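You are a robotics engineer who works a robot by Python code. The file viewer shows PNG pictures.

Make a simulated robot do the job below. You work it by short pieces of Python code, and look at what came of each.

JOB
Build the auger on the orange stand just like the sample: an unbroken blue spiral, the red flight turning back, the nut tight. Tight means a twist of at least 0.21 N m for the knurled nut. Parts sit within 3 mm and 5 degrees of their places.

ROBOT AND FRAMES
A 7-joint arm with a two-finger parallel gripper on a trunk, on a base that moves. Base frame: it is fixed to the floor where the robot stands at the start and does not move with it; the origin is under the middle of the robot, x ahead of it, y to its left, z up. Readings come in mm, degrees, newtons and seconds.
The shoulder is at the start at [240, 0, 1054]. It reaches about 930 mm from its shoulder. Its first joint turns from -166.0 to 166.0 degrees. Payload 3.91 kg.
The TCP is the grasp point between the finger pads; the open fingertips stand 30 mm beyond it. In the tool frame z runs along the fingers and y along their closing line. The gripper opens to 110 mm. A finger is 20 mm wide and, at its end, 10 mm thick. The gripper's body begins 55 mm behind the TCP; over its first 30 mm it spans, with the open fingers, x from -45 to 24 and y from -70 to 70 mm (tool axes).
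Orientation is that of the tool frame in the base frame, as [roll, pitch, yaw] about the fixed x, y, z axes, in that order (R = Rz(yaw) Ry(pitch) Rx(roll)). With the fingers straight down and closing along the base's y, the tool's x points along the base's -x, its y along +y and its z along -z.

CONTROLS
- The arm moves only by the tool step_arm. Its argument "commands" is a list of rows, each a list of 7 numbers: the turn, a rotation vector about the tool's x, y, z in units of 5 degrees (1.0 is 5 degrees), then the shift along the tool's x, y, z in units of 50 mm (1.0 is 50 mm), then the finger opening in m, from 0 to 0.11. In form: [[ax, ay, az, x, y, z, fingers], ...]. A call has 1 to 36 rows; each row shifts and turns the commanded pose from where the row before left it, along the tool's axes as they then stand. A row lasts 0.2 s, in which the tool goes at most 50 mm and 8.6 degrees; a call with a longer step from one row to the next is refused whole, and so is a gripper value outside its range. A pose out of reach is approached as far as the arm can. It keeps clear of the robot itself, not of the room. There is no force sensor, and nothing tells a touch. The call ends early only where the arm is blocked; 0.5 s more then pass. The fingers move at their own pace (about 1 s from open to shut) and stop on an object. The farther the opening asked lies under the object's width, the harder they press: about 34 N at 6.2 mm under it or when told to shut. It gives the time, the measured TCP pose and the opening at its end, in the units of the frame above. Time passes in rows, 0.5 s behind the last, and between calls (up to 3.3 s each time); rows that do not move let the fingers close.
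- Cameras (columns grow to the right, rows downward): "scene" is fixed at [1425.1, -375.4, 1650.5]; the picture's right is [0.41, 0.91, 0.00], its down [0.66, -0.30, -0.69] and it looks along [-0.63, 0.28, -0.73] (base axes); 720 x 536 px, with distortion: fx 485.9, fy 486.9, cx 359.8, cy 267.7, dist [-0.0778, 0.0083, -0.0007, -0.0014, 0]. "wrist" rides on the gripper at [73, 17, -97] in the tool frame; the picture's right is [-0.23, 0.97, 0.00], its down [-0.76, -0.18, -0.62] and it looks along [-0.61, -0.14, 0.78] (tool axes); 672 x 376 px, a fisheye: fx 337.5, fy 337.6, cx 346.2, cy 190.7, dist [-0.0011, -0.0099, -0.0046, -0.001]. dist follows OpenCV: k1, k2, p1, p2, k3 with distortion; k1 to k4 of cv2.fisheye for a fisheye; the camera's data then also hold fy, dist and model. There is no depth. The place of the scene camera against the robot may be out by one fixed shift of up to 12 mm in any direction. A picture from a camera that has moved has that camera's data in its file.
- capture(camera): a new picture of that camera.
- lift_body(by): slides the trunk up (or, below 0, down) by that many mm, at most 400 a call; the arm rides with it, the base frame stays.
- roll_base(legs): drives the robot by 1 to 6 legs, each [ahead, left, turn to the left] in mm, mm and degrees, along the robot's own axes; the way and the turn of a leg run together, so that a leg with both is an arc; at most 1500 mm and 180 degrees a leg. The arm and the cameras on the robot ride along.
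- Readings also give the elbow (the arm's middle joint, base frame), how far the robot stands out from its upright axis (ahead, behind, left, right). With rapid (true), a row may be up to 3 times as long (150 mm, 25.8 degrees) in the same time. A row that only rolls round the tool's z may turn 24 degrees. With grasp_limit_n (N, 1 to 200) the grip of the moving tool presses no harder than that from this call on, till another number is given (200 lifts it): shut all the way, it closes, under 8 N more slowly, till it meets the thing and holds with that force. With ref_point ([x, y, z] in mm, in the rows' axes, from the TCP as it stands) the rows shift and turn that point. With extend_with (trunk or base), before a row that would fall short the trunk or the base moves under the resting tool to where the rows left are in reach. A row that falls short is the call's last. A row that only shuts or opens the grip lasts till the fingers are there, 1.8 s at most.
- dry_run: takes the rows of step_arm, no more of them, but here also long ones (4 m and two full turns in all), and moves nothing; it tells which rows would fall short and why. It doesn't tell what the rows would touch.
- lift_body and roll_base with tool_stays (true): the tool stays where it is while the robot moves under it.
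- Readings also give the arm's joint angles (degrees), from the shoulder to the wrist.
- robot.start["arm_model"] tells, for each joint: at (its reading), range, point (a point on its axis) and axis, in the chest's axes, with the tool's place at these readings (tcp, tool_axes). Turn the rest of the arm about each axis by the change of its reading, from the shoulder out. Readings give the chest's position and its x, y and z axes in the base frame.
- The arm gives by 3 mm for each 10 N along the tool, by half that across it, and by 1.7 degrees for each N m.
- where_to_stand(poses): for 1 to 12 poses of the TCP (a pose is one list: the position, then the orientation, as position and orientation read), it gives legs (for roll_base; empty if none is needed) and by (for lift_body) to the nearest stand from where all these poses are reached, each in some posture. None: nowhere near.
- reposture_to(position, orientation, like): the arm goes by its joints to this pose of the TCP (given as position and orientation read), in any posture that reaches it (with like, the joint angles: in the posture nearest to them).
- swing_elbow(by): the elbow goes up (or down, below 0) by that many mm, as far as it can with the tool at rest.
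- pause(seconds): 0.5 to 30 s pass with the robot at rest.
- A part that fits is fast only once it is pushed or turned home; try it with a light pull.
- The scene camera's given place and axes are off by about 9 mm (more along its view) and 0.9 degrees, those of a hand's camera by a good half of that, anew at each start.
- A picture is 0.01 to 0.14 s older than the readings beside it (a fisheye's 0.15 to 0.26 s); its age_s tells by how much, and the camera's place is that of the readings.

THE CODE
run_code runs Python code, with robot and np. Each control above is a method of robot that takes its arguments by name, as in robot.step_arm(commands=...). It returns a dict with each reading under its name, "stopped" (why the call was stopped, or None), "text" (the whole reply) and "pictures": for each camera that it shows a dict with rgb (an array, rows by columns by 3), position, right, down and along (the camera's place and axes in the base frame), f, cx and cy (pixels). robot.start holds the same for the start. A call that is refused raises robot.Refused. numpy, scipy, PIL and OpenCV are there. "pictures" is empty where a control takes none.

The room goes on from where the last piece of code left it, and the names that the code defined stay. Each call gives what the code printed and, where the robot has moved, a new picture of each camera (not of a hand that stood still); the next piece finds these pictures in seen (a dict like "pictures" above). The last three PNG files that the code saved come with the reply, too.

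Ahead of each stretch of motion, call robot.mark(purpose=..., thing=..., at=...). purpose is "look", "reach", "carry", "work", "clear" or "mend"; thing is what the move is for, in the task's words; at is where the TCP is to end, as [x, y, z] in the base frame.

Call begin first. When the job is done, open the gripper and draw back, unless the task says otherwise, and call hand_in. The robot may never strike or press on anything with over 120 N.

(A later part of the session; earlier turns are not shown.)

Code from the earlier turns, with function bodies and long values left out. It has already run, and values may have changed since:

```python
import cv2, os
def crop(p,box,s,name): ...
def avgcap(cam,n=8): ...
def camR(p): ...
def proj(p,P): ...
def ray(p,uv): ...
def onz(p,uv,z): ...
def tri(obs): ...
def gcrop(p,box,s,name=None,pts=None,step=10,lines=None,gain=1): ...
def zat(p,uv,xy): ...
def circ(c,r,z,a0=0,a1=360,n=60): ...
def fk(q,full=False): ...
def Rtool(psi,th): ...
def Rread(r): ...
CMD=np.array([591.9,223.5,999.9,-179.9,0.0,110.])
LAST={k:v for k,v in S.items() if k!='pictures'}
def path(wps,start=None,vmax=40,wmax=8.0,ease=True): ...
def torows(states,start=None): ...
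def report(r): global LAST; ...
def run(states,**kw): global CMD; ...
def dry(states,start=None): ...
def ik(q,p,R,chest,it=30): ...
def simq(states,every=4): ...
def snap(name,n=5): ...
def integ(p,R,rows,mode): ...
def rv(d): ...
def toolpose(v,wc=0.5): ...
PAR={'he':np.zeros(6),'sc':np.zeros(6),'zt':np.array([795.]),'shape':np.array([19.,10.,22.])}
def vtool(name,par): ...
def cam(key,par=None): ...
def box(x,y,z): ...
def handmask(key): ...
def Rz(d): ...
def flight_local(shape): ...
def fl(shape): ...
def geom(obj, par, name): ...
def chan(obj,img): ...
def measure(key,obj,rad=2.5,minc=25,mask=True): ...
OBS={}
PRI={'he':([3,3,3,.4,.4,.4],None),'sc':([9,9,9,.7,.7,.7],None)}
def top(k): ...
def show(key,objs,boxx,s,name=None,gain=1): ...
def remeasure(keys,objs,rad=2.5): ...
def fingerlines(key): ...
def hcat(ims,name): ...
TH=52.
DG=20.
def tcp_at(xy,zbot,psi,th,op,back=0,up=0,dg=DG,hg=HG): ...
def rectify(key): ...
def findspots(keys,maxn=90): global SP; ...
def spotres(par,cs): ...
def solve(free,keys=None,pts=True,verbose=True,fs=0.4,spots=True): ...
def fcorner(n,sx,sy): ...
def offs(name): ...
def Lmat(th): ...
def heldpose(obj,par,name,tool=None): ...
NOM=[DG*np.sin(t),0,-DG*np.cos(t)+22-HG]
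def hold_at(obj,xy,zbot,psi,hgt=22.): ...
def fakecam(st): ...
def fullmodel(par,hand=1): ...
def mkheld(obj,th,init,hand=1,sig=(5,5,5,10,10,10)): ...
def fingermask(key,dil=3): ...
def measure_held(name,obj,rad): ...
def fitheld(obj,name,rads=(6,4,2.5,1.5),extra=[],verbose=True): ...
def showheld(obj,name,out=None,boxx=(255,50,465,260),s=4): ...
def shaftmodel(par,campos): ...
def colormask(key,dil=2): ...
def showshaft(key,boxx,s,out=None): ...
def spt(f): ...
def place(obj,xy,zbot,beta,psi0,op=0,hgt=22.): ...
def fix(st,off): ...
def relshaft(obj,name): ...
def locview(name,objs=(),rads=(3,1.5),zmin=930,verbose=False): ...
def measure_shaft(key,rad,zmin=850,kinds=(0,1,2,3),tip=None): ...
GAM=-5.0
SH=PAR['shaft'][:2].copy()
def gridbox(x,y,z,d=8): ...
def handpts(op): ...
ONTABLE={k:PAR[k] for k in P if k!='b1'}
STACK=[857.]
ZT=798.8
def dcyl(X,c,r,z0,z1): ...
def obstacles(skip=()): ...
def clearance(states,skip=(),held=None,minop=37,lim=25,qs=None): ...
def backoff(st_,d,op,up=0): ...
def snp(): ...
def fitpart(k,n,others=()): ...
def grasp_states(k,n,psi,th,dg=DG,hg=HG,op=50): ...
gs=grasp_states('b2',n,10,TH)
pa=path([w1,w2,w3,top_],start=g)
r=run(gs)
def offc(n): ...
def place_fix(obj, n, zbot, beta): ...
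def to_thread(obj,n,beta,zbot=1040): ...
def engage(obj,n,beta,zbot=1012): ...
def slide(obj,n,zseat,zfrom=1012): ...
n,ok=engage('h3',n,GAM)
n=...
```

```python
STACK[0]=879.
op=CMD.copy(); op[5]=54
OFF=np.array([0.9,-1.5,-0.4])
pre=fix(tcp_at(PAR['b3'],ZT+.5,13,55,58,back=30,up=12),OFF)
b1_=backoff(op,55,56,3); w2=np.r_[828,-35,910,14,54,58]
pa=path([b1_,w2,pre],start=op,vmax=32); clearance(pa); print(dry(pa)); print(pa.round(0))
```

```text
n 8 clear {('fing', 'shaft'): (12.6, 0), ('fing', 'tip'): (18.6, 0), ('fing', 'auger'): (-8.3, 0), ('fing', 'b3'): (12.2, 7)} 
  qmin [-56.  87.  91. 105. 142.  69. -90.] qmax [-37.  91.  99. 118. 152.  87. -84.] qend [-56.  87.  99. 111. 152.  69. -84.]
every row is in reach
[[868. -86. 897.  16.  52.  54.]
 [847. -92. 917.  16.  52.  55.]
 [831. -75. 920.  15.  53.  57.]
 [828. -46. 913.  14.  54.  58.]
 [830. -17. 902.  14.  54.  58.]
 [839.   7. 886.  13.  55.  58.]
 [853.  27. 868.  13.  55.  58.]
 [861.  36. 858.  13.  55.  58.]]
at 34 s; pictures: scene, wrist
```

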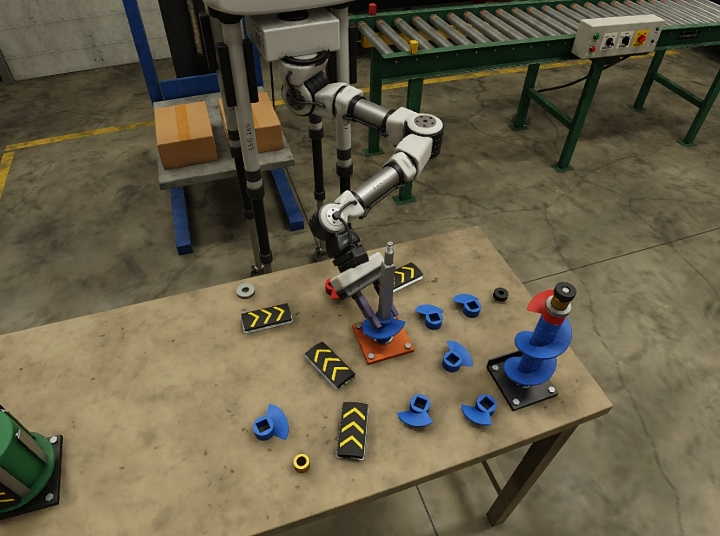

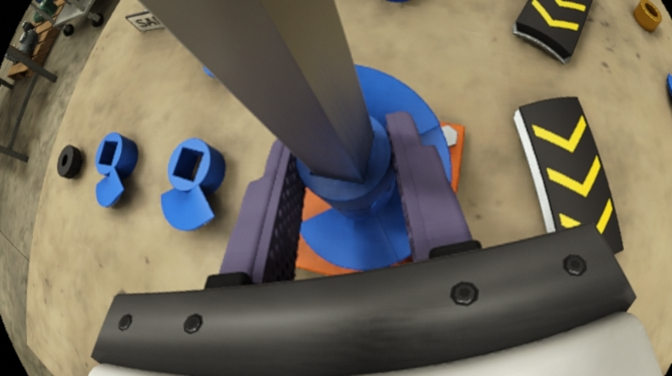

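```python
def release_go(op,pa,thing_old,thing_new,at):
    robot.mark(purpose='clear',thing=thing_old,at=[round(x) for x in pa[min(2,len(pa)-1)][:3]]); run([op])
    robot.mark(purpose='reach',thing=thing_new,at=[round(x) for x in at[:3]]); return run(pa)
release_go(op,pa,'blue flight','blue flight',tcp_at(PAR['b3'],ZT,13,55,0))
n=snp(); fitpart('b3',n); show((n,'w'),['b3'],(240,50,460,260),5,'a.png')
gs=grasp_states('b3',n,13,55,hg=18.5); clearance(gs,skip=('b3',))
mkheld('h4',55,[DG*np.sin(np.radians(55)),.1,-DG*np.cos(np.radians(55))+3.5,158,0,0])
top_=fix(place('h4',SH,1094,GAM+90,-73),OFF); g=gs[-1]
w1=g.copy(); w1[2]+=45; w1[3]-=3; w2=np.r_[880,35,1020,-35,55,0]; w3=top_.copy(); w3[:3]+=[-3,45,0]; w3[3]+=8
pa=path([w1,w2,w3,top_],start=g); clearance(pa,skip=('b3',),held='h4'); print(dry(list(gs)+list(pa)))
```

```text
t 35.1 stopped None pos [880.5, -79.9, 884.6] dpos [ 2.1  0.4 -2.1] drot [ 0.1   0.09 -0.03] open 53.6 q [-37.1, 88.2, 94.4, 103.2, 145.1, 81.8, -88.4] elbow [549.2, 191.8, 1034.8] chest [139.3, -0.6, 1050.5]
t 37.3 stopped None pos [861.8, 35.8, 858.0] dpos [ 1.  -0.  -0.4] drot [-0.11 -0.03 -0.16] open 57.5 q [-55.5, 86.6, 99.2, 111.3, 151.8, 68.9, -84.1] elbow [469.9, 277.2, 1023.0] chest [139.3, -0.7, 1050.8]
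b3 [900.98  44.56 170.53] +- [0.51 0.49 0.85]
{'v16w:b3': (47, 0.3)} spot rms None
moved [-0.64  1.01 -0.43] offs [array([ 1.26, -0.4 , -0.95]), array([-0.15, -0.09, -0.15])]
n 7 clear {('fing', 'table'): (5.8, 3), ('body', 'auger'): (20.3, 6), ('body', 'plate'): (21.7, 3)} 
  qmin [-55.  84.  99. 106. 152.  65. -84.] qmax [-54.  86. 101. 111. 154.  69. -84.] qend [-54.  84. 101. 106. 154.  65. -84.]
n 13 clear {('held', 'table'): (21.2, 0), ('fing', 'tip'): (21.4, 12), ('held', 'tip'): (14.6, 11)} 
  qmin [-65.  86.  71.  67.  51.  33. -82.] qmax [-43. 103.  99. 109. 151.  72.  46.] qend [-43.  98.  71.  67.  51.  72.  46.]
every row is in reach
at 37 s; pictures: scene, wrist, a.png
```

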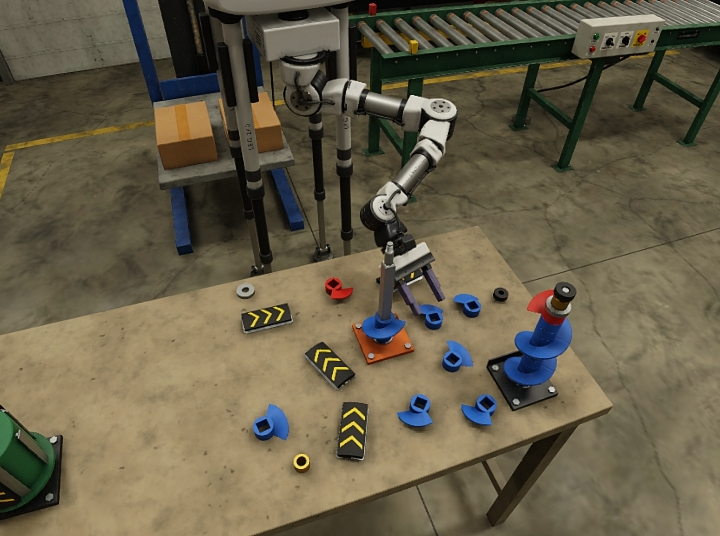

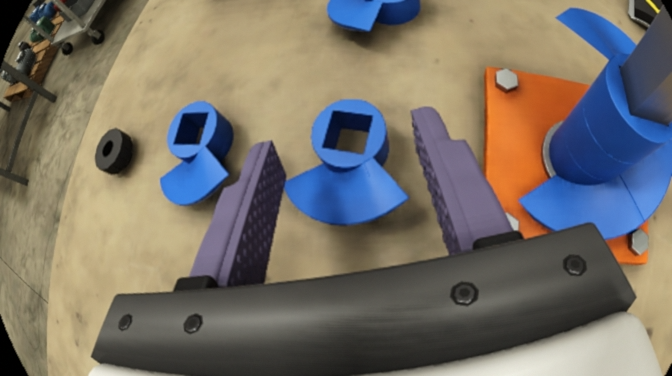

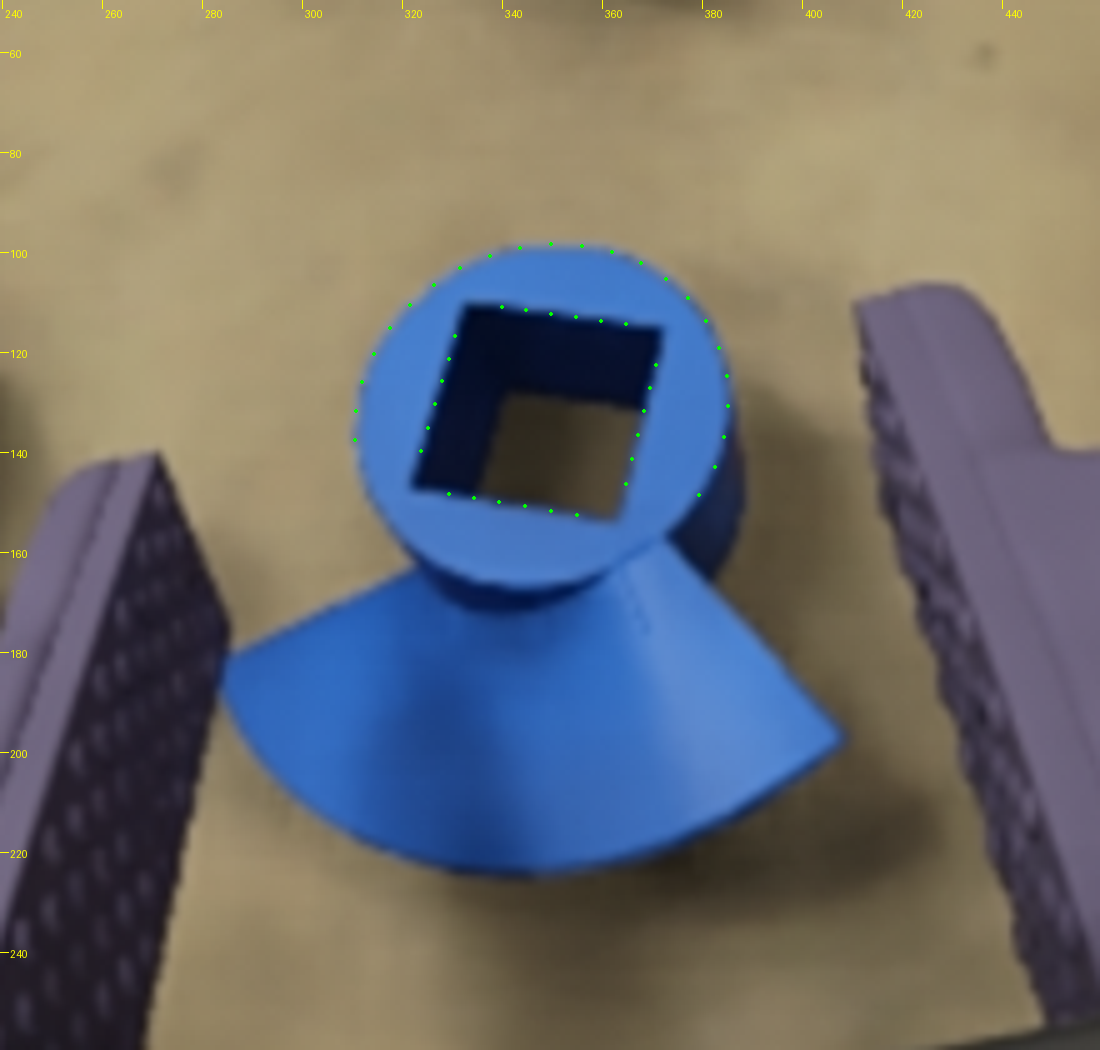

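```python
def pick_carry(gs,pa,k,obj,zseat,beta,thing='blue flight'):
    r=run(gs); n=snp(); fitheld(obj,n,rads=(5,4,2.5,1.5))
    x0=PAR[obj].copy(); assert 34<r['opening']<39 and np.abs(x0[4:]).max()<4
    ONTABLE.pop(k)
    robot.mark(purpose='carry',thing=thing,at=[round(x) for x in place(obj,SH,zseat,beta,pa[-1][3])[:3]])
    run(pa); n=snp(); fitheld(obj,n); relshaft(obj,n); print('in-hand change',(PAR[obj]-x0).round(2),offs(n))
    showheld(obj,n,'a.png',boxx=(245,55,465,275)); return n
n=pick_carry(gs,pa,'b3','h4',879,GAM+90)
```

```text
t 39.4 stopped None pos [885.1, 40.2, 828.8] dpos [ 1.3 -1.1 -1.2] drot [-0.17 -0.04 -0.25] open 36.5 q [-53.4, 84.4, 101.4, 105.5, 154.3, 65.1, -84.2] elbow [483.6, 266.7, 1011.6] chest [139.6, -0.3, 1052.4]
h4 [ 16.93   0.18  -8.36 157.93   0.16  -0.85] +- [0.15 0.07 0.34 0.2  0.31 0.29]
{'v17w:h4': (77, 0.29)} spot rms None
t 42.4 stopped None pos [889.9, -62.5, 1122.1] dpos [ 0.5 -1.1 -2.3] drot [ 0.14  0.22 -0.25] open 36.5 q [-42.1, 96.7, 69.3, 67.4, 52.7, 72.3, 45.5] elbow [524.5, 216.5, 1107.5] chest [139.8, -0.5, 1054.4]
h4 [ 1.6490e+01  2.0000e-02 -7.8900e+00  1.5766e+02  6.0000e-01 -8.7000e-01] +- [0.17 0.07 0.35 0.27 0.3  0.31]
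{'v18w:h4': (75, 0.45)} spot rms None
hub top [ 895.2  -78.5 1114. ] bottom-shaft [ 0.28 -0.23] top-shaft [ 0.04 -0.02] zbot 1092.0 beta 84.4 tilt [-0.6  0.5]
in-hand change [-0.44 -0.16  0.47 -0.27  0.43 -0.01] (array([ 1.07096952, -1.39725253, -2.45722323]), array([ 0.12007702,  0.19948725, -0.21881688]))
at 42 s; pictures: scene, wrist, a.png
```

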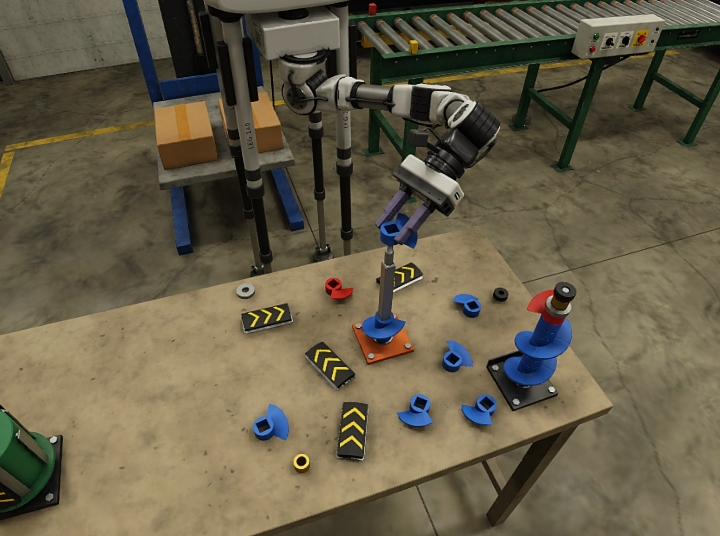

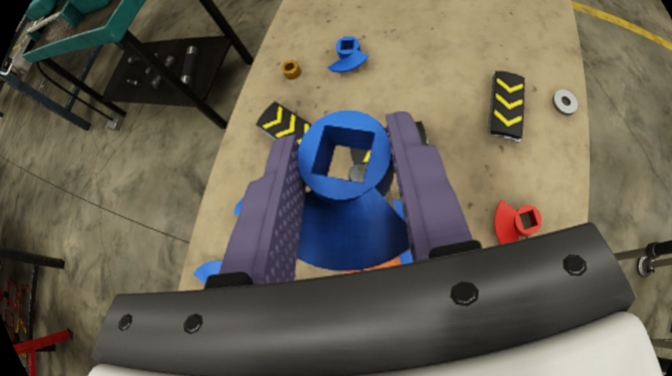

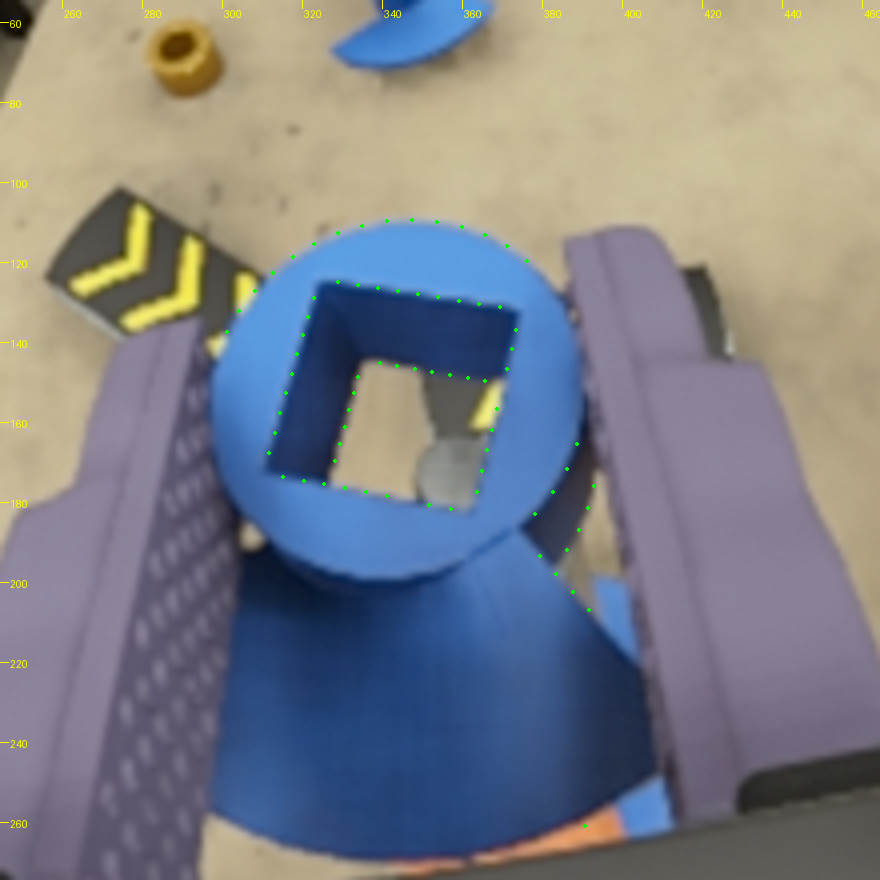

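```python
def level_prior(obj,n):
    x=PAR[obj].copy(); x[4:]=0; PRI[obj]=([3,3,3,5,.15,.15],x); fitheld(obj,n,rads=(2.5,1.5))
level_prior('h4',n)
n=to_thread('h4',n,GAM+90); os.replace('a.png','b.png')
def centred(obj,n,tol=2.2):
    c,M=heldpose(obj,PAR,n); return np.linalg.norm(c[:2]-SH)<tol and (OBS[((n,'w'),'shaftw')][:,0]>=82).sum()>=10
print(centred('h4',n))
if centred('h4',n):
    n,ok=engage('h4',n,GAM+90); print(ok)
    if ok: n=slide('h4',n,878.3)
```

```text
h4 [ 1.6570e+01  6.0000e-02 -7.8200e+00  1.5757e+02  8.0000e-02 -1.2000e-01] +- [0.16 0.06 0.32 0.27 0.14 0.14]
{'v18w:h4': (71, 0.44)} spot rms None
step [ -0.3   0.  -52.1   0.6   0.1   0. ]
t 43.8 stopped None pos [891.0, -62.6, 1071.8] dpos [ 1.9 -1.2 -0.5] drot [ 0.19  0.24 -0.29] open 36.5 q [-44.3, 92.2, 71.6, 72.3, 55.2, 68.2, 46.1] elbow [522.2, 227.0, 1077.5] chest [139.8, -0.4, 1054.4]
h4 [ 1.6510e+01  8.0000e-02 -7.7000e+00  1.5769e+02  6.0000e-02 -7.0000e-02] +- [0.16 0.07 0.32 0.31 0.14 0.15]
{'v19w:h4': (58, 0.43)} spot rms None
n_v19 [ 0.45 -0.43  0.39 -0.    0.    0.  ] +- [0.14 0.19 0.41 0.1  0.1  0.1 ]
{'v19w:shaftw': (19, 0.16)} spot rms None
hub top [ 896.   -78.4 1064.3] bottom-shaft [0.8  0.14] top-shaft [0.85 0.13] zbot 1042.3 beta 85.1 tilt [ 0.1 -0. ]
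(array([ 1.95585519, -1.32108619, -0.23397079]), array([ 0.12789508,  0.23126036, -0.21061949]))
True
t 45.0 stopped None pos [888.3, -62.2, 1040.5] dpos [ 0.1 -0.7 -1.5] drot [ 0.26  0.26 -0.26] open 36.5 q [-45.3, 89.4, 73.1, 74.4, 56.6, 66.3, 47.0] elbow [518.1, 232.3, 1062.1] chest [139.9, -0.4, 1054.4]
hub top [ 892.7  -77.4 1032.6] bottom-shaft [-2.55  1.18] top-shaft [-2.47  1.14] zbot 1010.6 beta 85.1 tilt [ 0.2 -0.1]
in-hand change [-0.41 -0.13  0.68  0.04 -0.07  0.06] (array([-0.24525251, -0.54657359, -2.30991378]), array([ 0.24421557,  0.22228224, -0.17978553]))
True
t 47.2 stopped None pos [888.6, -61.9, 908.4] dpos [ 0.4 -0.4  0.1] drot [-0.07 -0.02 -0.02] open 36.5 q [-47.1, 78.1, 79.3, 76.9, 62.1, 59.8, 53.9] elbow [504.8, 234.2, 984.2] chest [139.5, -0.4, 1054.6]
at 47 s; pictures: scene, wrist, b.png, a.png
```

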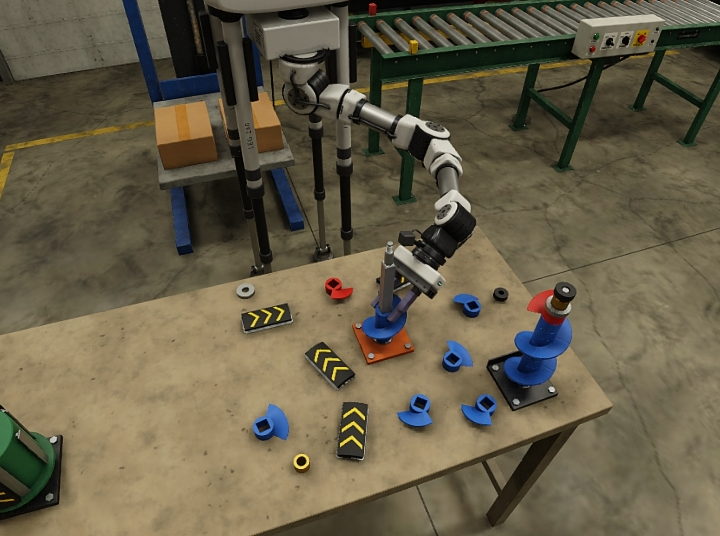

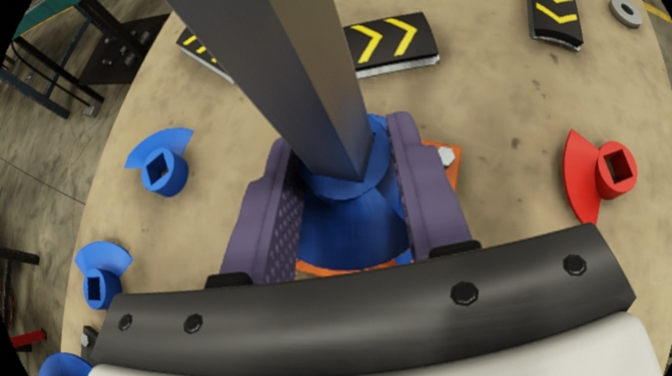

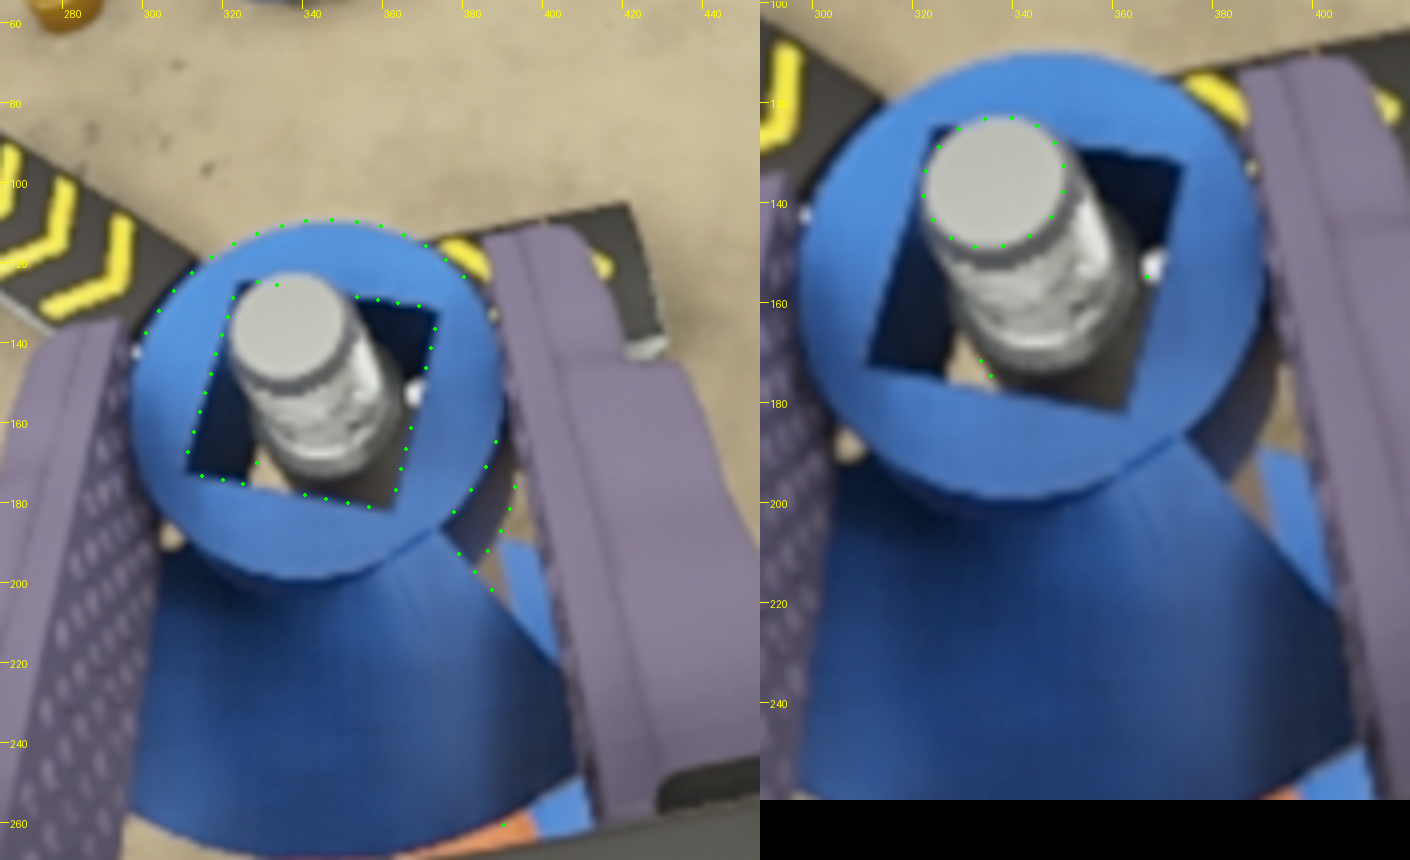

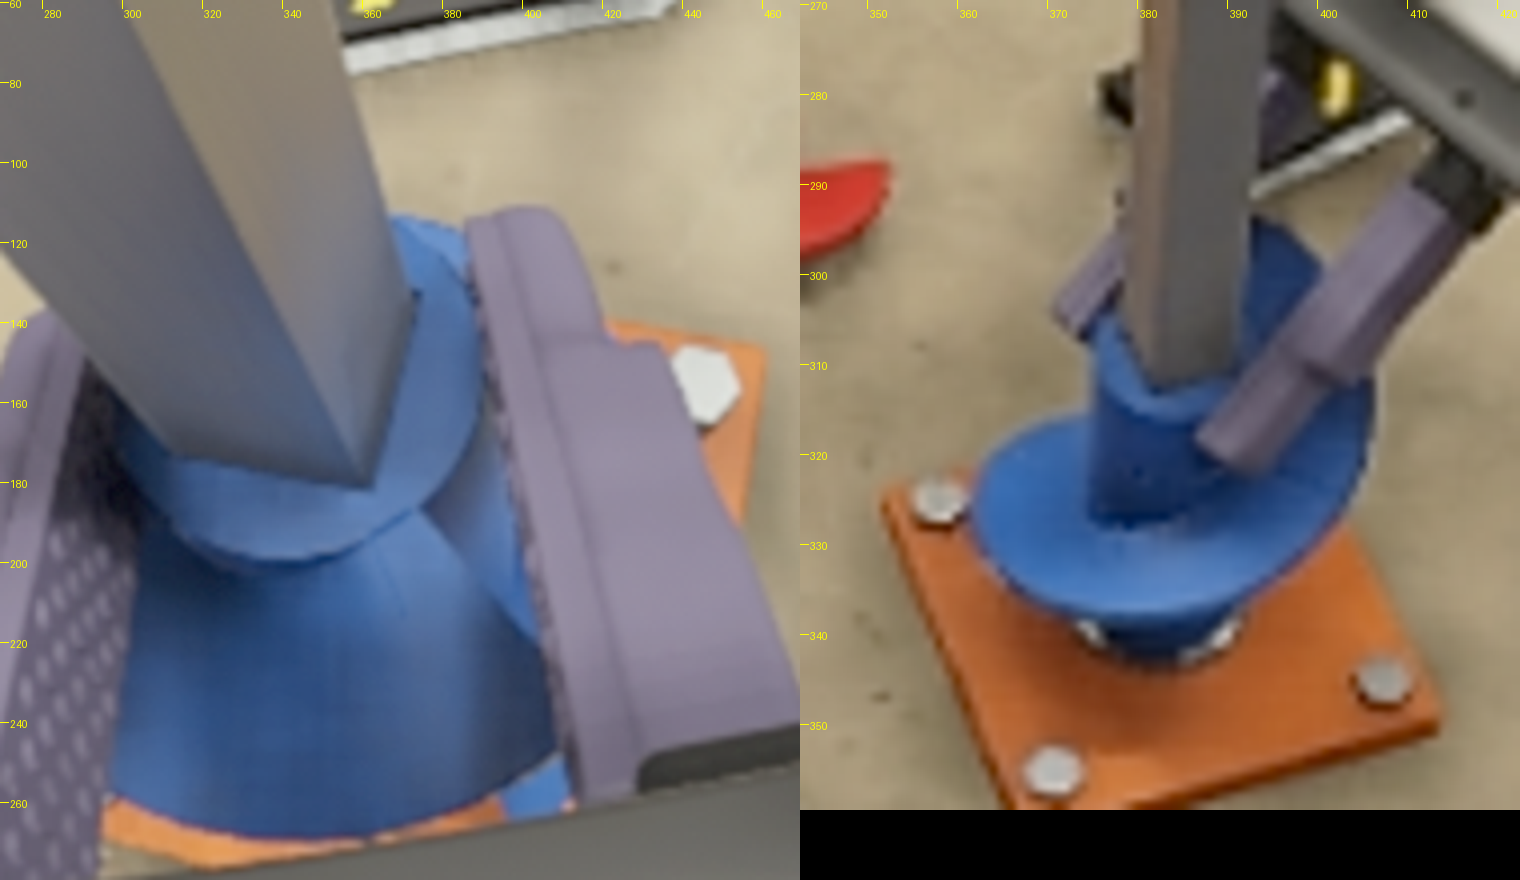

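```python
STACK[0]=901.
op=CMD.copy(); op[5]=54
pre=fix(tcp_at(PAR['b5'],ZT+.5,-46,55,58,back=30,up=12),OFF)
b1_=backoff(op,58,56,5); w2=np.r_[925,30,925,-58,55,58]
pa=path([b1_,w2,pre],start=op,vmax=32); clearance(pa); t_=dry(pa); print(t_); print(pa.round(0))
```

```text
n 9 clear {('fing', 'shaft'): (8.6, 0), ('fing', 'tip'): (14.6, 0), ('fing', 'auger'): (-7.8, 0), ('fing', 'b5'): (12.2, 8)} 
  qmin [-53.  77.  77.  62.  60.  47.  46.] qmax [-47.  81.  82.  80.  69.  65.  54.] qend [-47.  77.  82.  62.  69.  47.  47.]
every row is in reach
[[882. -53. 919. -72.  55.  54.]
 [875. -34. 939. -72.  55.  55.]
 [876.  -8. 946. -72.  55.  56.]
 [896.  11. 939. -66.  55.  57.]
 [918.  26. 929. -60.  55.  58.]
 [939.  39. 914. -55.  55.  58.]
 [958.  48. 894. -50.  55.  58.]
 [974.  54. 871. -47.  55.  58.]
 [981.  55. 858. -46.  55.  58.]]
at 47 s; pictures: scene, wrist
```

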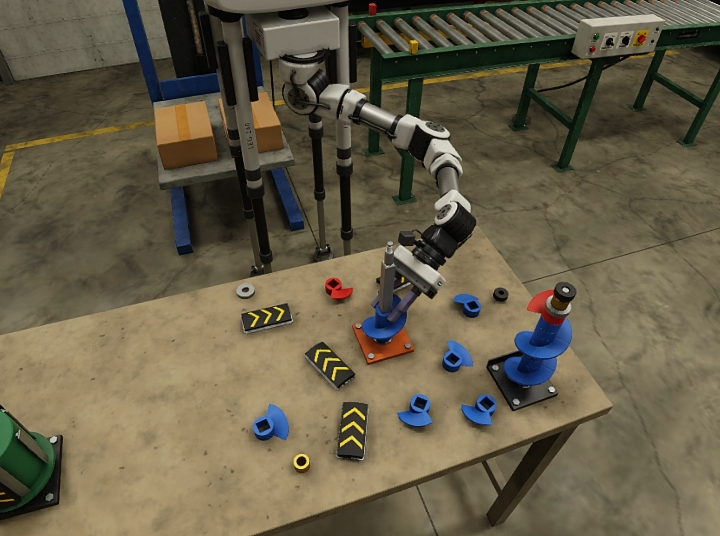

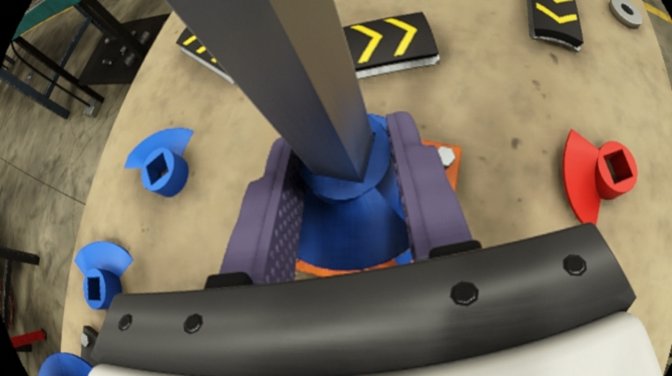

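```python
pa=path([backoff(op,25,55,2),backoff(op,52,56,5),w2,pre],start=op,vmax=32); clearance(pa)
release_go(op,pa,'blue flight','blue flight',tcp_at(PAR['b5'],ZT,-46,55,0))
n=snp(); fitpart('b5',n); show((n,'w'),['b5'],(240,50,460,260),4,'a.png')
ps=PAR['b5'][2]-158
gs=grasp_states('b5',n,ps,55,hg=18.5); clearance(gs,skip=('b5',))
mkheld('h5',55,[16.6,.1,-7.9,158,0,0])
top_=fix(place('h5',SH,1094,GAM+180,17),OFF+[1,0,-1.5]); g=gs[-1]
w1=g.copy(); w1[2]+=45; w2=np.r_[955,25,1030,-22,55,0]; w3=top_.copy(); w3[:3]+=[30,45,0]; w3[3]-=14
pa=path([w1,w2,w3,top_],start=g); clearance(pa,skip=('b5',),held='h5'); print(dry(list(gs)+list(pa)))
```

```text
n 8 clear {('fing', 'shaft'): (11.8, 0), ('fing', 'tip'): (17.8, 0), ('fing', 'auger'): (-8.2, 0), ('fing', 'b5'): (12.2, 7)} 
  qmin [-52.  77.  77.  62.  60.  47.  46.] qmax [-47.  81.  82.  79.  69.  63.  54.] qend [-47.  77.  82.  62.  69.  47.  47.]
t 48.0 stopped None pos [888.2, -60.6, 907.1] dpos [-0.   0.9 -1.2] drot [-0.17 -0.05 -0.02] open 53.6 q [-47.2, 77.9, 79.4, 77.0, 62.2, 59.7, 54.0] elbow [502.0, 236.1, 986.8] chest [139.7, -0.4, 1054.4]
t 50.4 stopped None pos [980.2, 54.8, 855.1] dpos [-0.9 -0.7 -3.3] drot [ 0.08 -0.08  0.06] open 57.5 q [-46.7, 77.3, 82.8, 61.9, 67.8, 46.0, 47.0] elbow [503.7, 231.0, 980.2] chest [140.6, -0.6, 1056.5]
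b5 [1008.78   25.06  112.39] +- [0.5  0.5  0.85]
{'v22w:b5': (47, 0.19)} spot rms None
moved [-1.64  0.58  0.67] offs [array([-0.49, -0.29, -2.91]), array([ 0.06, -0.07,  0.01])]
n 7 clear {('fing', 'table'): (7.8, 6)} 
  qmin [-46.  76.  83.  57.  68.  44.  47.] qmax [-42.  77.  83.  61.  68.  46.  49.] qend [-42.  76.  83.  57.  68.  44.  49.]
n 12 clear {('held', 'table'): (22.2, 0), ('held', 'tip'): (16.1, 10), ('fing', 'tip'): (21.2, 10)} 
  qmin [-53.  77.  82.  58.  68.  32. -89.] qmax [-36. 135. 102.  98. 103.  64.  47.] qend [-36. 135. 102.  97. 103.  64. -89.]
every row is in reach
at 50 s; pictures: scene, wrist, a.png
```

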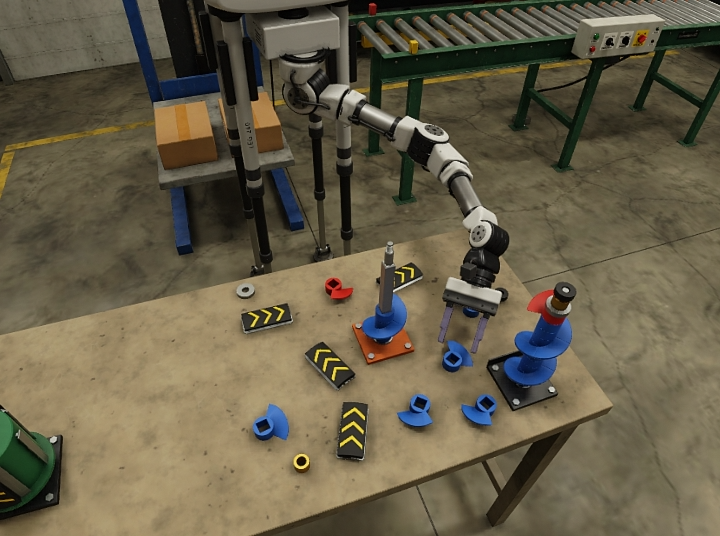

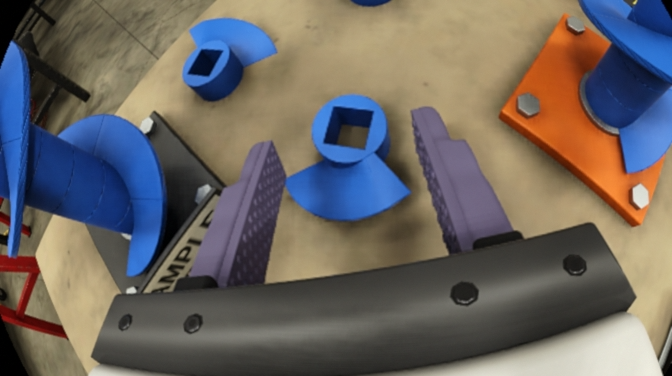

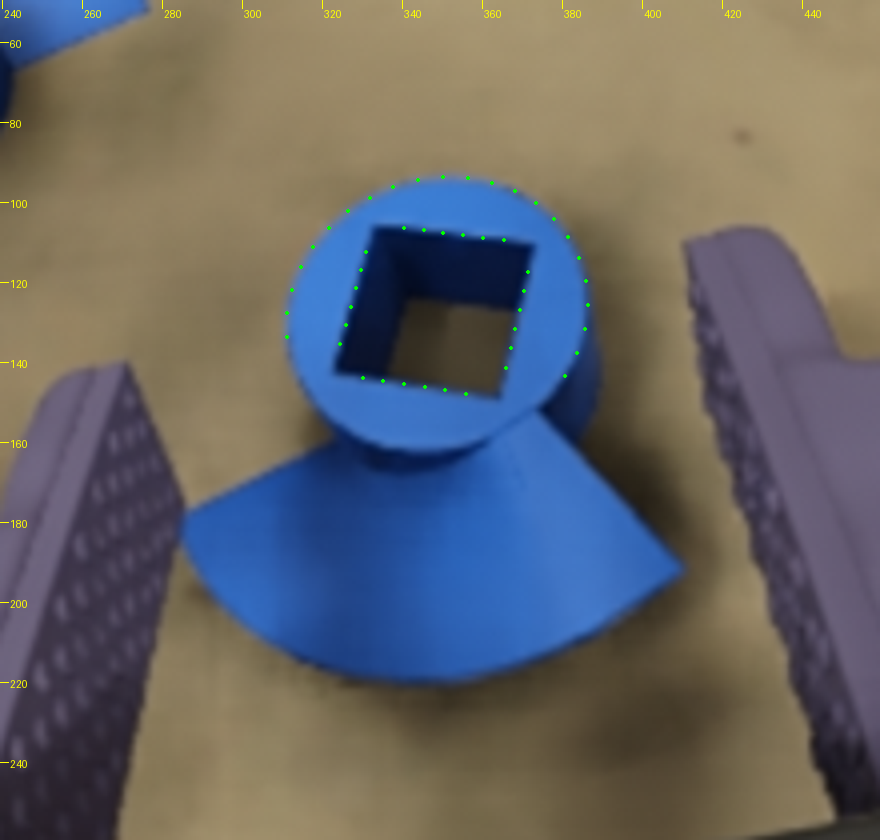

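```python
n=pick_carry(gs,pa,'b5','h5',901,GAM+180)
```

```text
t 52.7 stopped None pos [998.5, 35.5, 830.6] dpos [ 0.7 -1.6 -1.4] drot [-0.04  0.04 -0.17] open 36.5 q [-42.1, 75.4, 82.6, 56.5, 67.9, 44.3, 49.0] elbow [521.2, 208.6, 971.5] chest [140.6, -0.6, 1056.5]
h5 [ 1.5970e+01  1.1000e-01 -9.4000e+00  1.5771e+02  1.6000e-01 -7.2000e-01] +- [0.14 0.07 0.3  0.2  0.3  0.27]
{'v23w:h5': (79, 0.23)} spot rms None
t 55.6 stopped None pos [878.9, -83.2, 1125.1] dpos [ 1.5 -1.2 -0.7] drot [-0.16 -0.05 -0.05] open 36.5 q [-36.6, 110.0, 79.5, 96.9, 122.7, 86.5, -78.6] elbow [530.3, 172.8, 1184.8] chest [140.2, -0.6, 1055.0]
h5 [ 15.92   0.19  -9.72 157.64   0.18  -1.44] +- [0.16 0.07 0.32 0.31 0.31 0.29]
{'v24w:h5': (75, 0.44)} spot rms None
hub top [ 894.1  -79.  1114.8] bottom-shaft [-0.55 -0.34] top-shaft [-1.09 -0.49] zbot 1092.8 beta 174.5 tilt [-1.4 -0.4]
in-hand change [-0.04  0.08 -0.32 -0.07  0.02 -0.72] (array([ 1.46502671, -1.82068992, -1.29144604]), array([-0.19611149, -0.07996203, -0.08974996]))
at 56 s; pictures: scene, wrist, a.png
```

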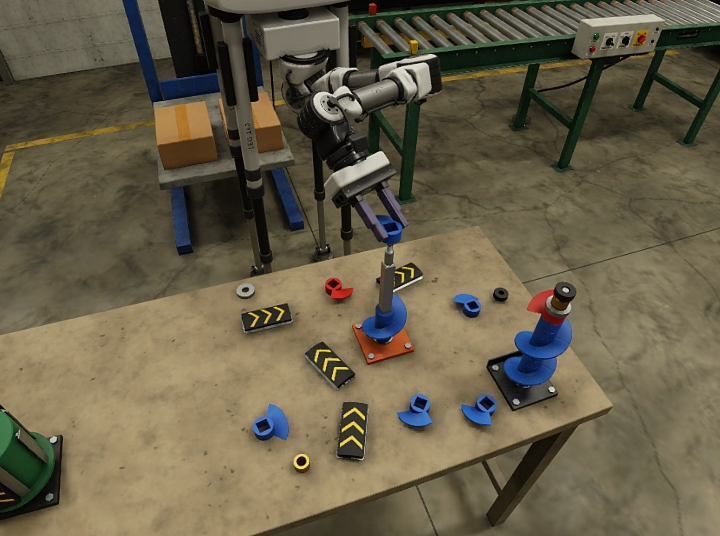

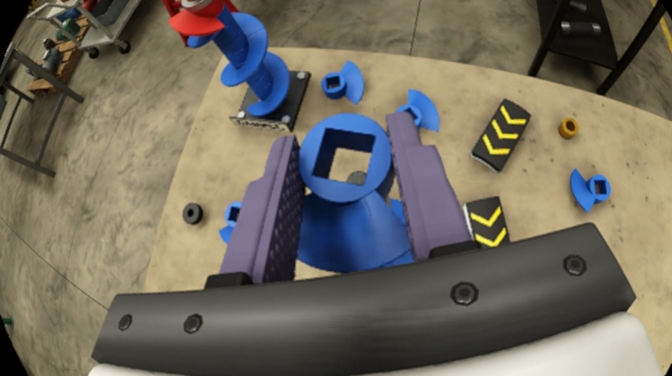

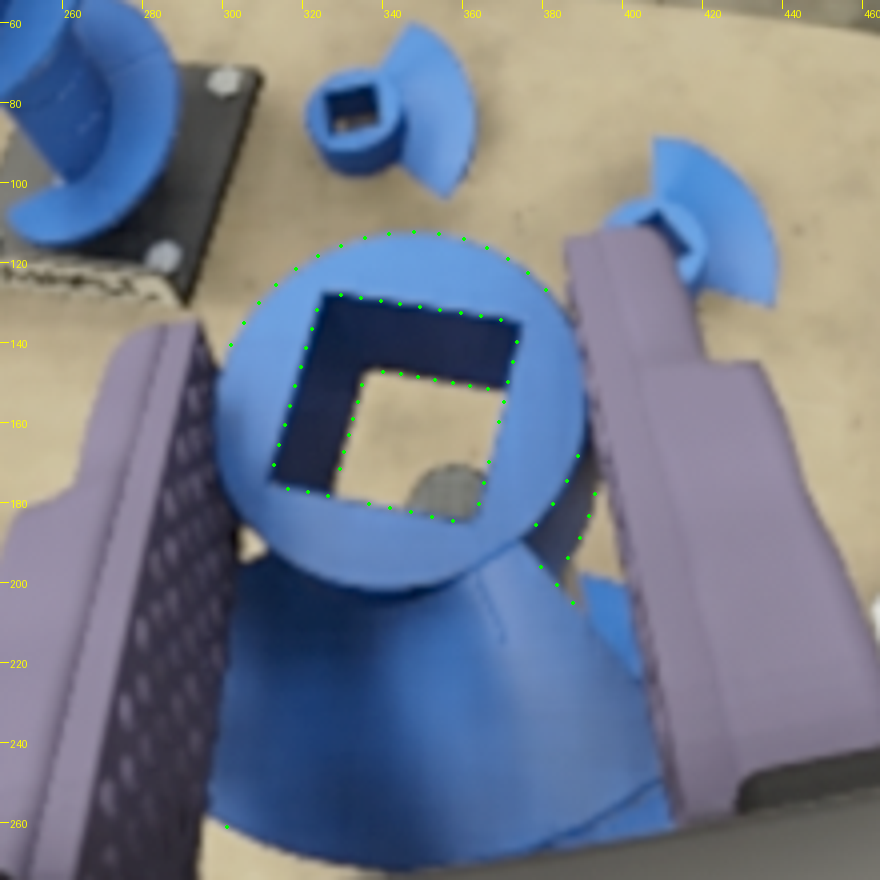

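```python
def insert(obj,n,beta,zseat):
    n=to_thread(obj,n,beta); os.replace('a.png','b.png'); c=centred(obj,n); print('centred',c)
    if c:
        n,ok=engage(obj,n,beta); print('engaged',ok)
        if ok: n=slide(obj,n,zseat)
    return n
level_prior('h5',n); n=insert('h5',n,GAM+180,900.0)
```

```text
h5 [ 1.6000e+01  1.7000e-01 -9.5400e+00  1.5758e+02  5.0000e-02 -1.7000e-01] +- [0.16 0.07 0.32 0.31 0.14 0.14]
{'v24w:h5': (72, 0.5)} spot rms None
step [  1.1   0.3 -52.9   0.5  -0.2   0. ]
t 57.0 stopped None pos [879.3, -83.0, 1072.5] dpos [ 0.8 -1.3 -0.4] drot [-0.08 -0.32 -0.15] open 36.5 q [-37.0, 106.4, 83.6, 100.5, 127.2, 85.3, -83.2] elbow [534.3, 178.9, 1163.9] chest [140.1, -0.7, 1055.0]
h5 [ 1.5750e+01  2.7000e-01 -9.2100e+00  1.5797e+02  8.0000e-02 -4.0000e-02] +- [0.17 0.07 0.35 0.3  0.14 0.15]
{'v25w:h5': (58, 0.49)} spot rms None
n_v25 [0.34 0.79 0.47 0.   0.   0.01] +- [0.19 0.14 0.41 0.1  0.1  0.1 ]
{'v25w:shaftw': (19, 0.21)} spot rms None
hub top [ 895.1  -77.1 1063.1] bottom-shaft [-0.    1.38] top-shaft [-0.06  1.41] zbot 1041.1 beta 175.4 tilt [-0.1  0.1]
(array([ 1.62840341, -0.38595015, -0.54574693]), array([-0.11926872, -0.29967207, -0.1068824 ]))
centred True
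t 58.4 stopped None pos [879.2, -82.8, 1042.2] dpos [ 0.6  0.2 -1.6] drot [ 0.19  0.17 -0.31] open 36.5 q [-37.0, 104.4, 86.0, 101.8, 129.4, 84.4, -84.7] elbow [540.7, 182.0, 1148.1] chest [140.1, -0.6, 1055.0]
hub top [ 895.5  -78.5 1033. ] bottom-shaft [0.15 0.08] top-shaft [0.32 0.04] zbot 1011.0 beta 174.7 tilt [ 0.4 -0.1]
in-hand change [-0.01 -0.05 -0.11 -0.21 -0.04  0.03] (array([ 1.99315568, -0.25617972, -1.30425699]), array([ 0.14657131,  0.16937089, -0.2370098 ]))
engaged True
t 60.2 stopped None pos [879.0, -82.9, 932.7] dpos [0.4 0.1 0.9] drot [ 0.28 -0.12  0.19] open 36.5 q [-36.2, 96.1, 95.5, 104.1, 140.8, 81.8, -92.3] elbow [550.1, 184.7, 1089.7] chest [138.6, -0.3, 1054.9]
at 60 s; pictures: scene, wrist, b.png, a.png
```

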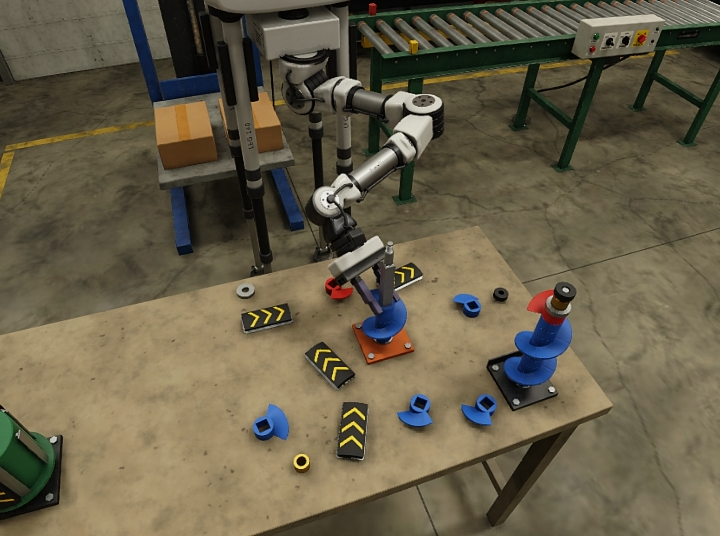

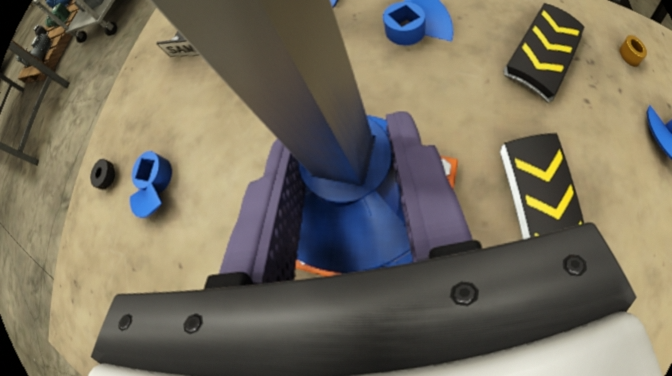

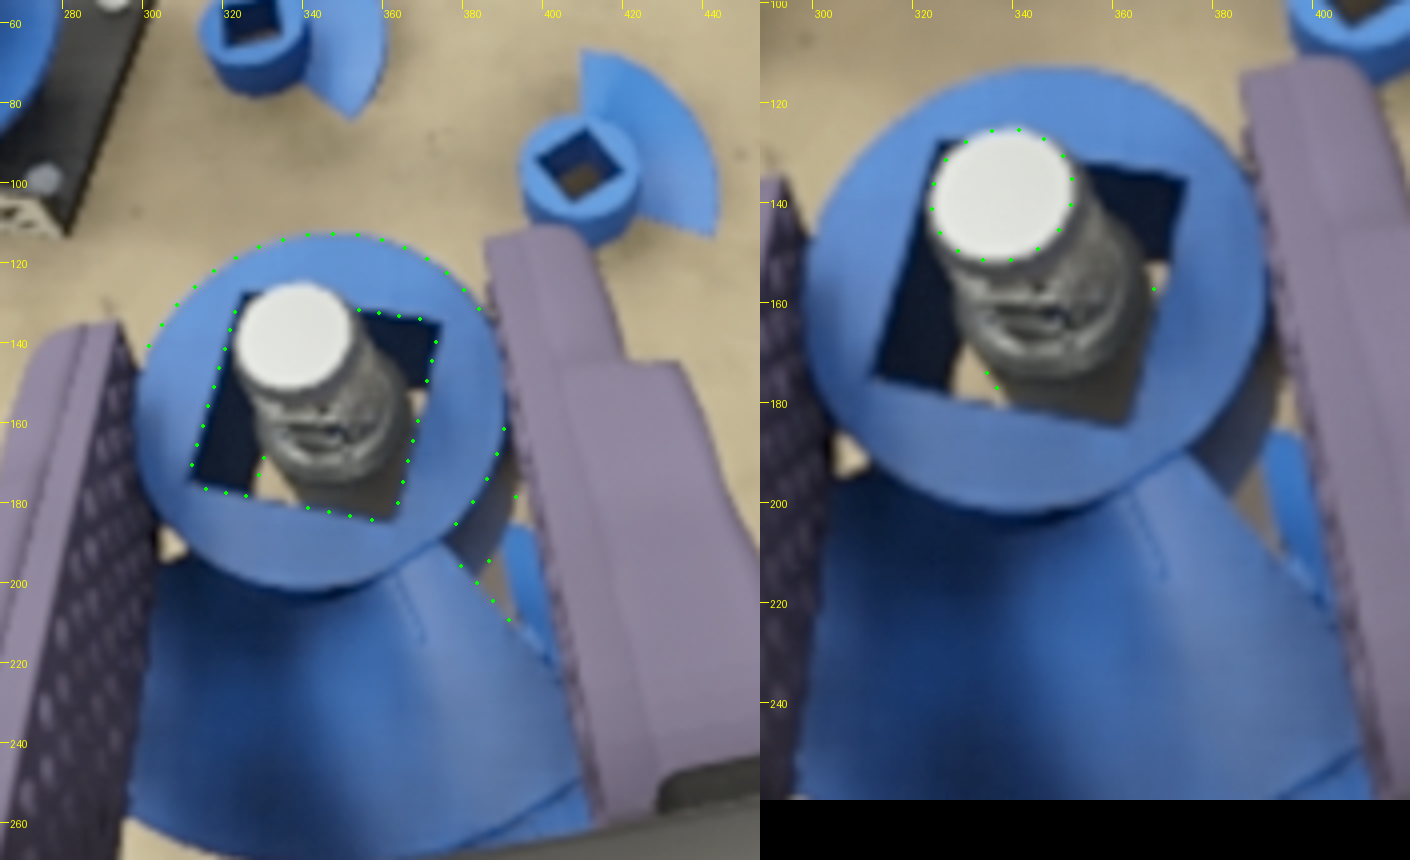

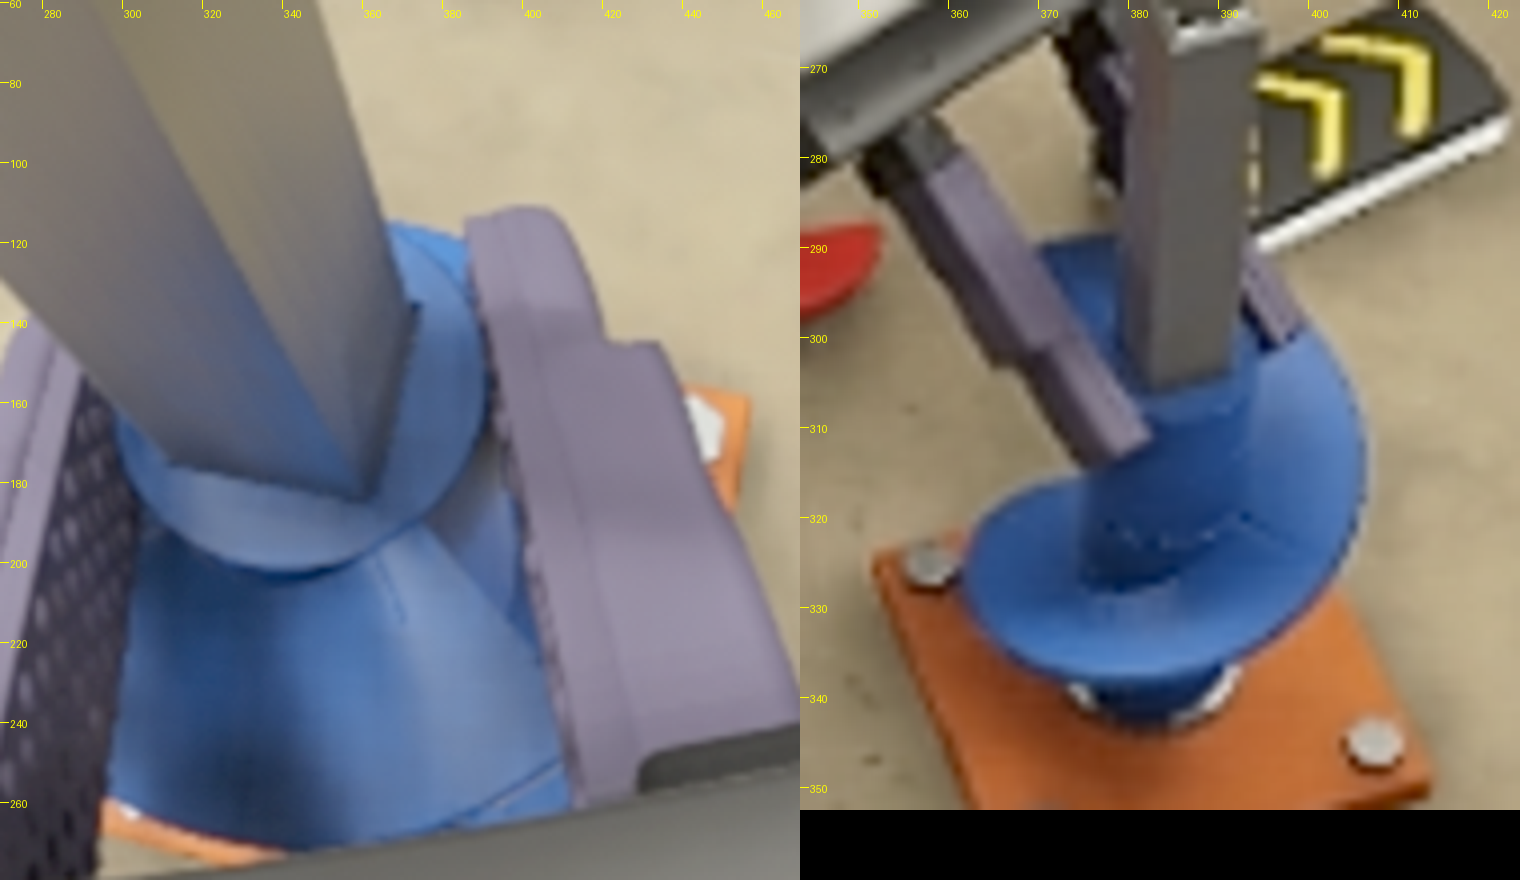

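```python
STACK[0]=923.
op=CMD.copy(); op[5]=54
ps=-42
pre=fix(tcp_at(PAR['b6'],ZT+.5,ps,55,58,back=30,up=12),OFF+[-1,0,-2])
gq=fix(tcp_at(PAR['b6'],ZT+.5,ps,55,50),OFF+[-1,0,-2])
pa=path([backoff(op,25,55,2),backoff(op,55,56,6),np.r_[835,-25,985,5,55,58],np.r_[915,25,975,-25,55,58],np.r_[1005,-15,915,-42,55,58],pre],start=op,vmax=38)
clearance(list(pa)+[gq]); print(dry(list(pa)+[gq])); print(pa.round(0))
```

```text
n 15 clear {('fing', 'shaft'): (11.8, 2), ('fing', 'tip'): (17.8, 2), ('fing', 'auger'): (-5.4, 0), ('body', 'auger'): (13.9, 13), ('fing', 'b6'): (-6.8, 14), ('fing', 'table'): (7.0, 14), ('arm', 'auger'): (39.5, 14)} 
  qmin [-61.  78.  81.  37.  68.  33. -94.] qmax [-22. 100.  94. 117. 140.  88.  46.] qend [-22.  78.  81.  37.  68.  40.  46.]
every row is in reach
[[ 8.650e+02 -8.700e+01  9.430e+02  1.700e+01  5.500e+01  5.500e+01]
 [ 8.380e+02 -9.600e+01  9.660e+02  1.700e+01  5.500e+01  5.600e+01]
 [ 8.350e+02 -6.700e+01  9.800e+02  1.300e+01  5.500e+01  5.700e+01]
 [ 8.350e+02 -3.100e+01  9.850e+02  7.000e+00  5.500e+01  5.800e+01]
 [ 8.410e+02 -9.000e+00  9.840e+02 -1.000e+00  5.500e+01  5.800e+01]
 [ 8.590e+02  7.000e+00  9.830e+02 -9.000e+00  5.500e+01  5.800e+01]
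 [ 8.840e+02  1.900e+01  9.800e+02 -1.600e+01  5.500e+01  5.800e+01]
 [ 9.120e+02  2.500e+01  9.760e+02 -2.400e+01  5.500e+01  5.800e+01]
 [ 9.420e+02  1.900e+01  9.640e+02 -3.200e+01  5.500e+01  5.800e+01]
 [ 9.710e+02  6.000e+00  9.450e+02 -3.800e+01  5.500e+01  5.800e+01]
 [ 9.960e+02 -9.000e+00  9.240e+02 -4.200e+01  5.500e+01  5.800e+01]
 [ 1.018e+03 -2.600e+01  9.000e+02 -4.200e+01  5.500e+01  5.800e+01]
 [ 1.035e+03 -4.500e+01  8.740e+02 -4.200e+01  5.500e+01  5.800e+01]
 [ 1.041e+03 -5.500e+01  8.600e+02 -4.200e+01  5.500e+01  5.800e+01]]
at 60 s; pictures: scene, wrist
```

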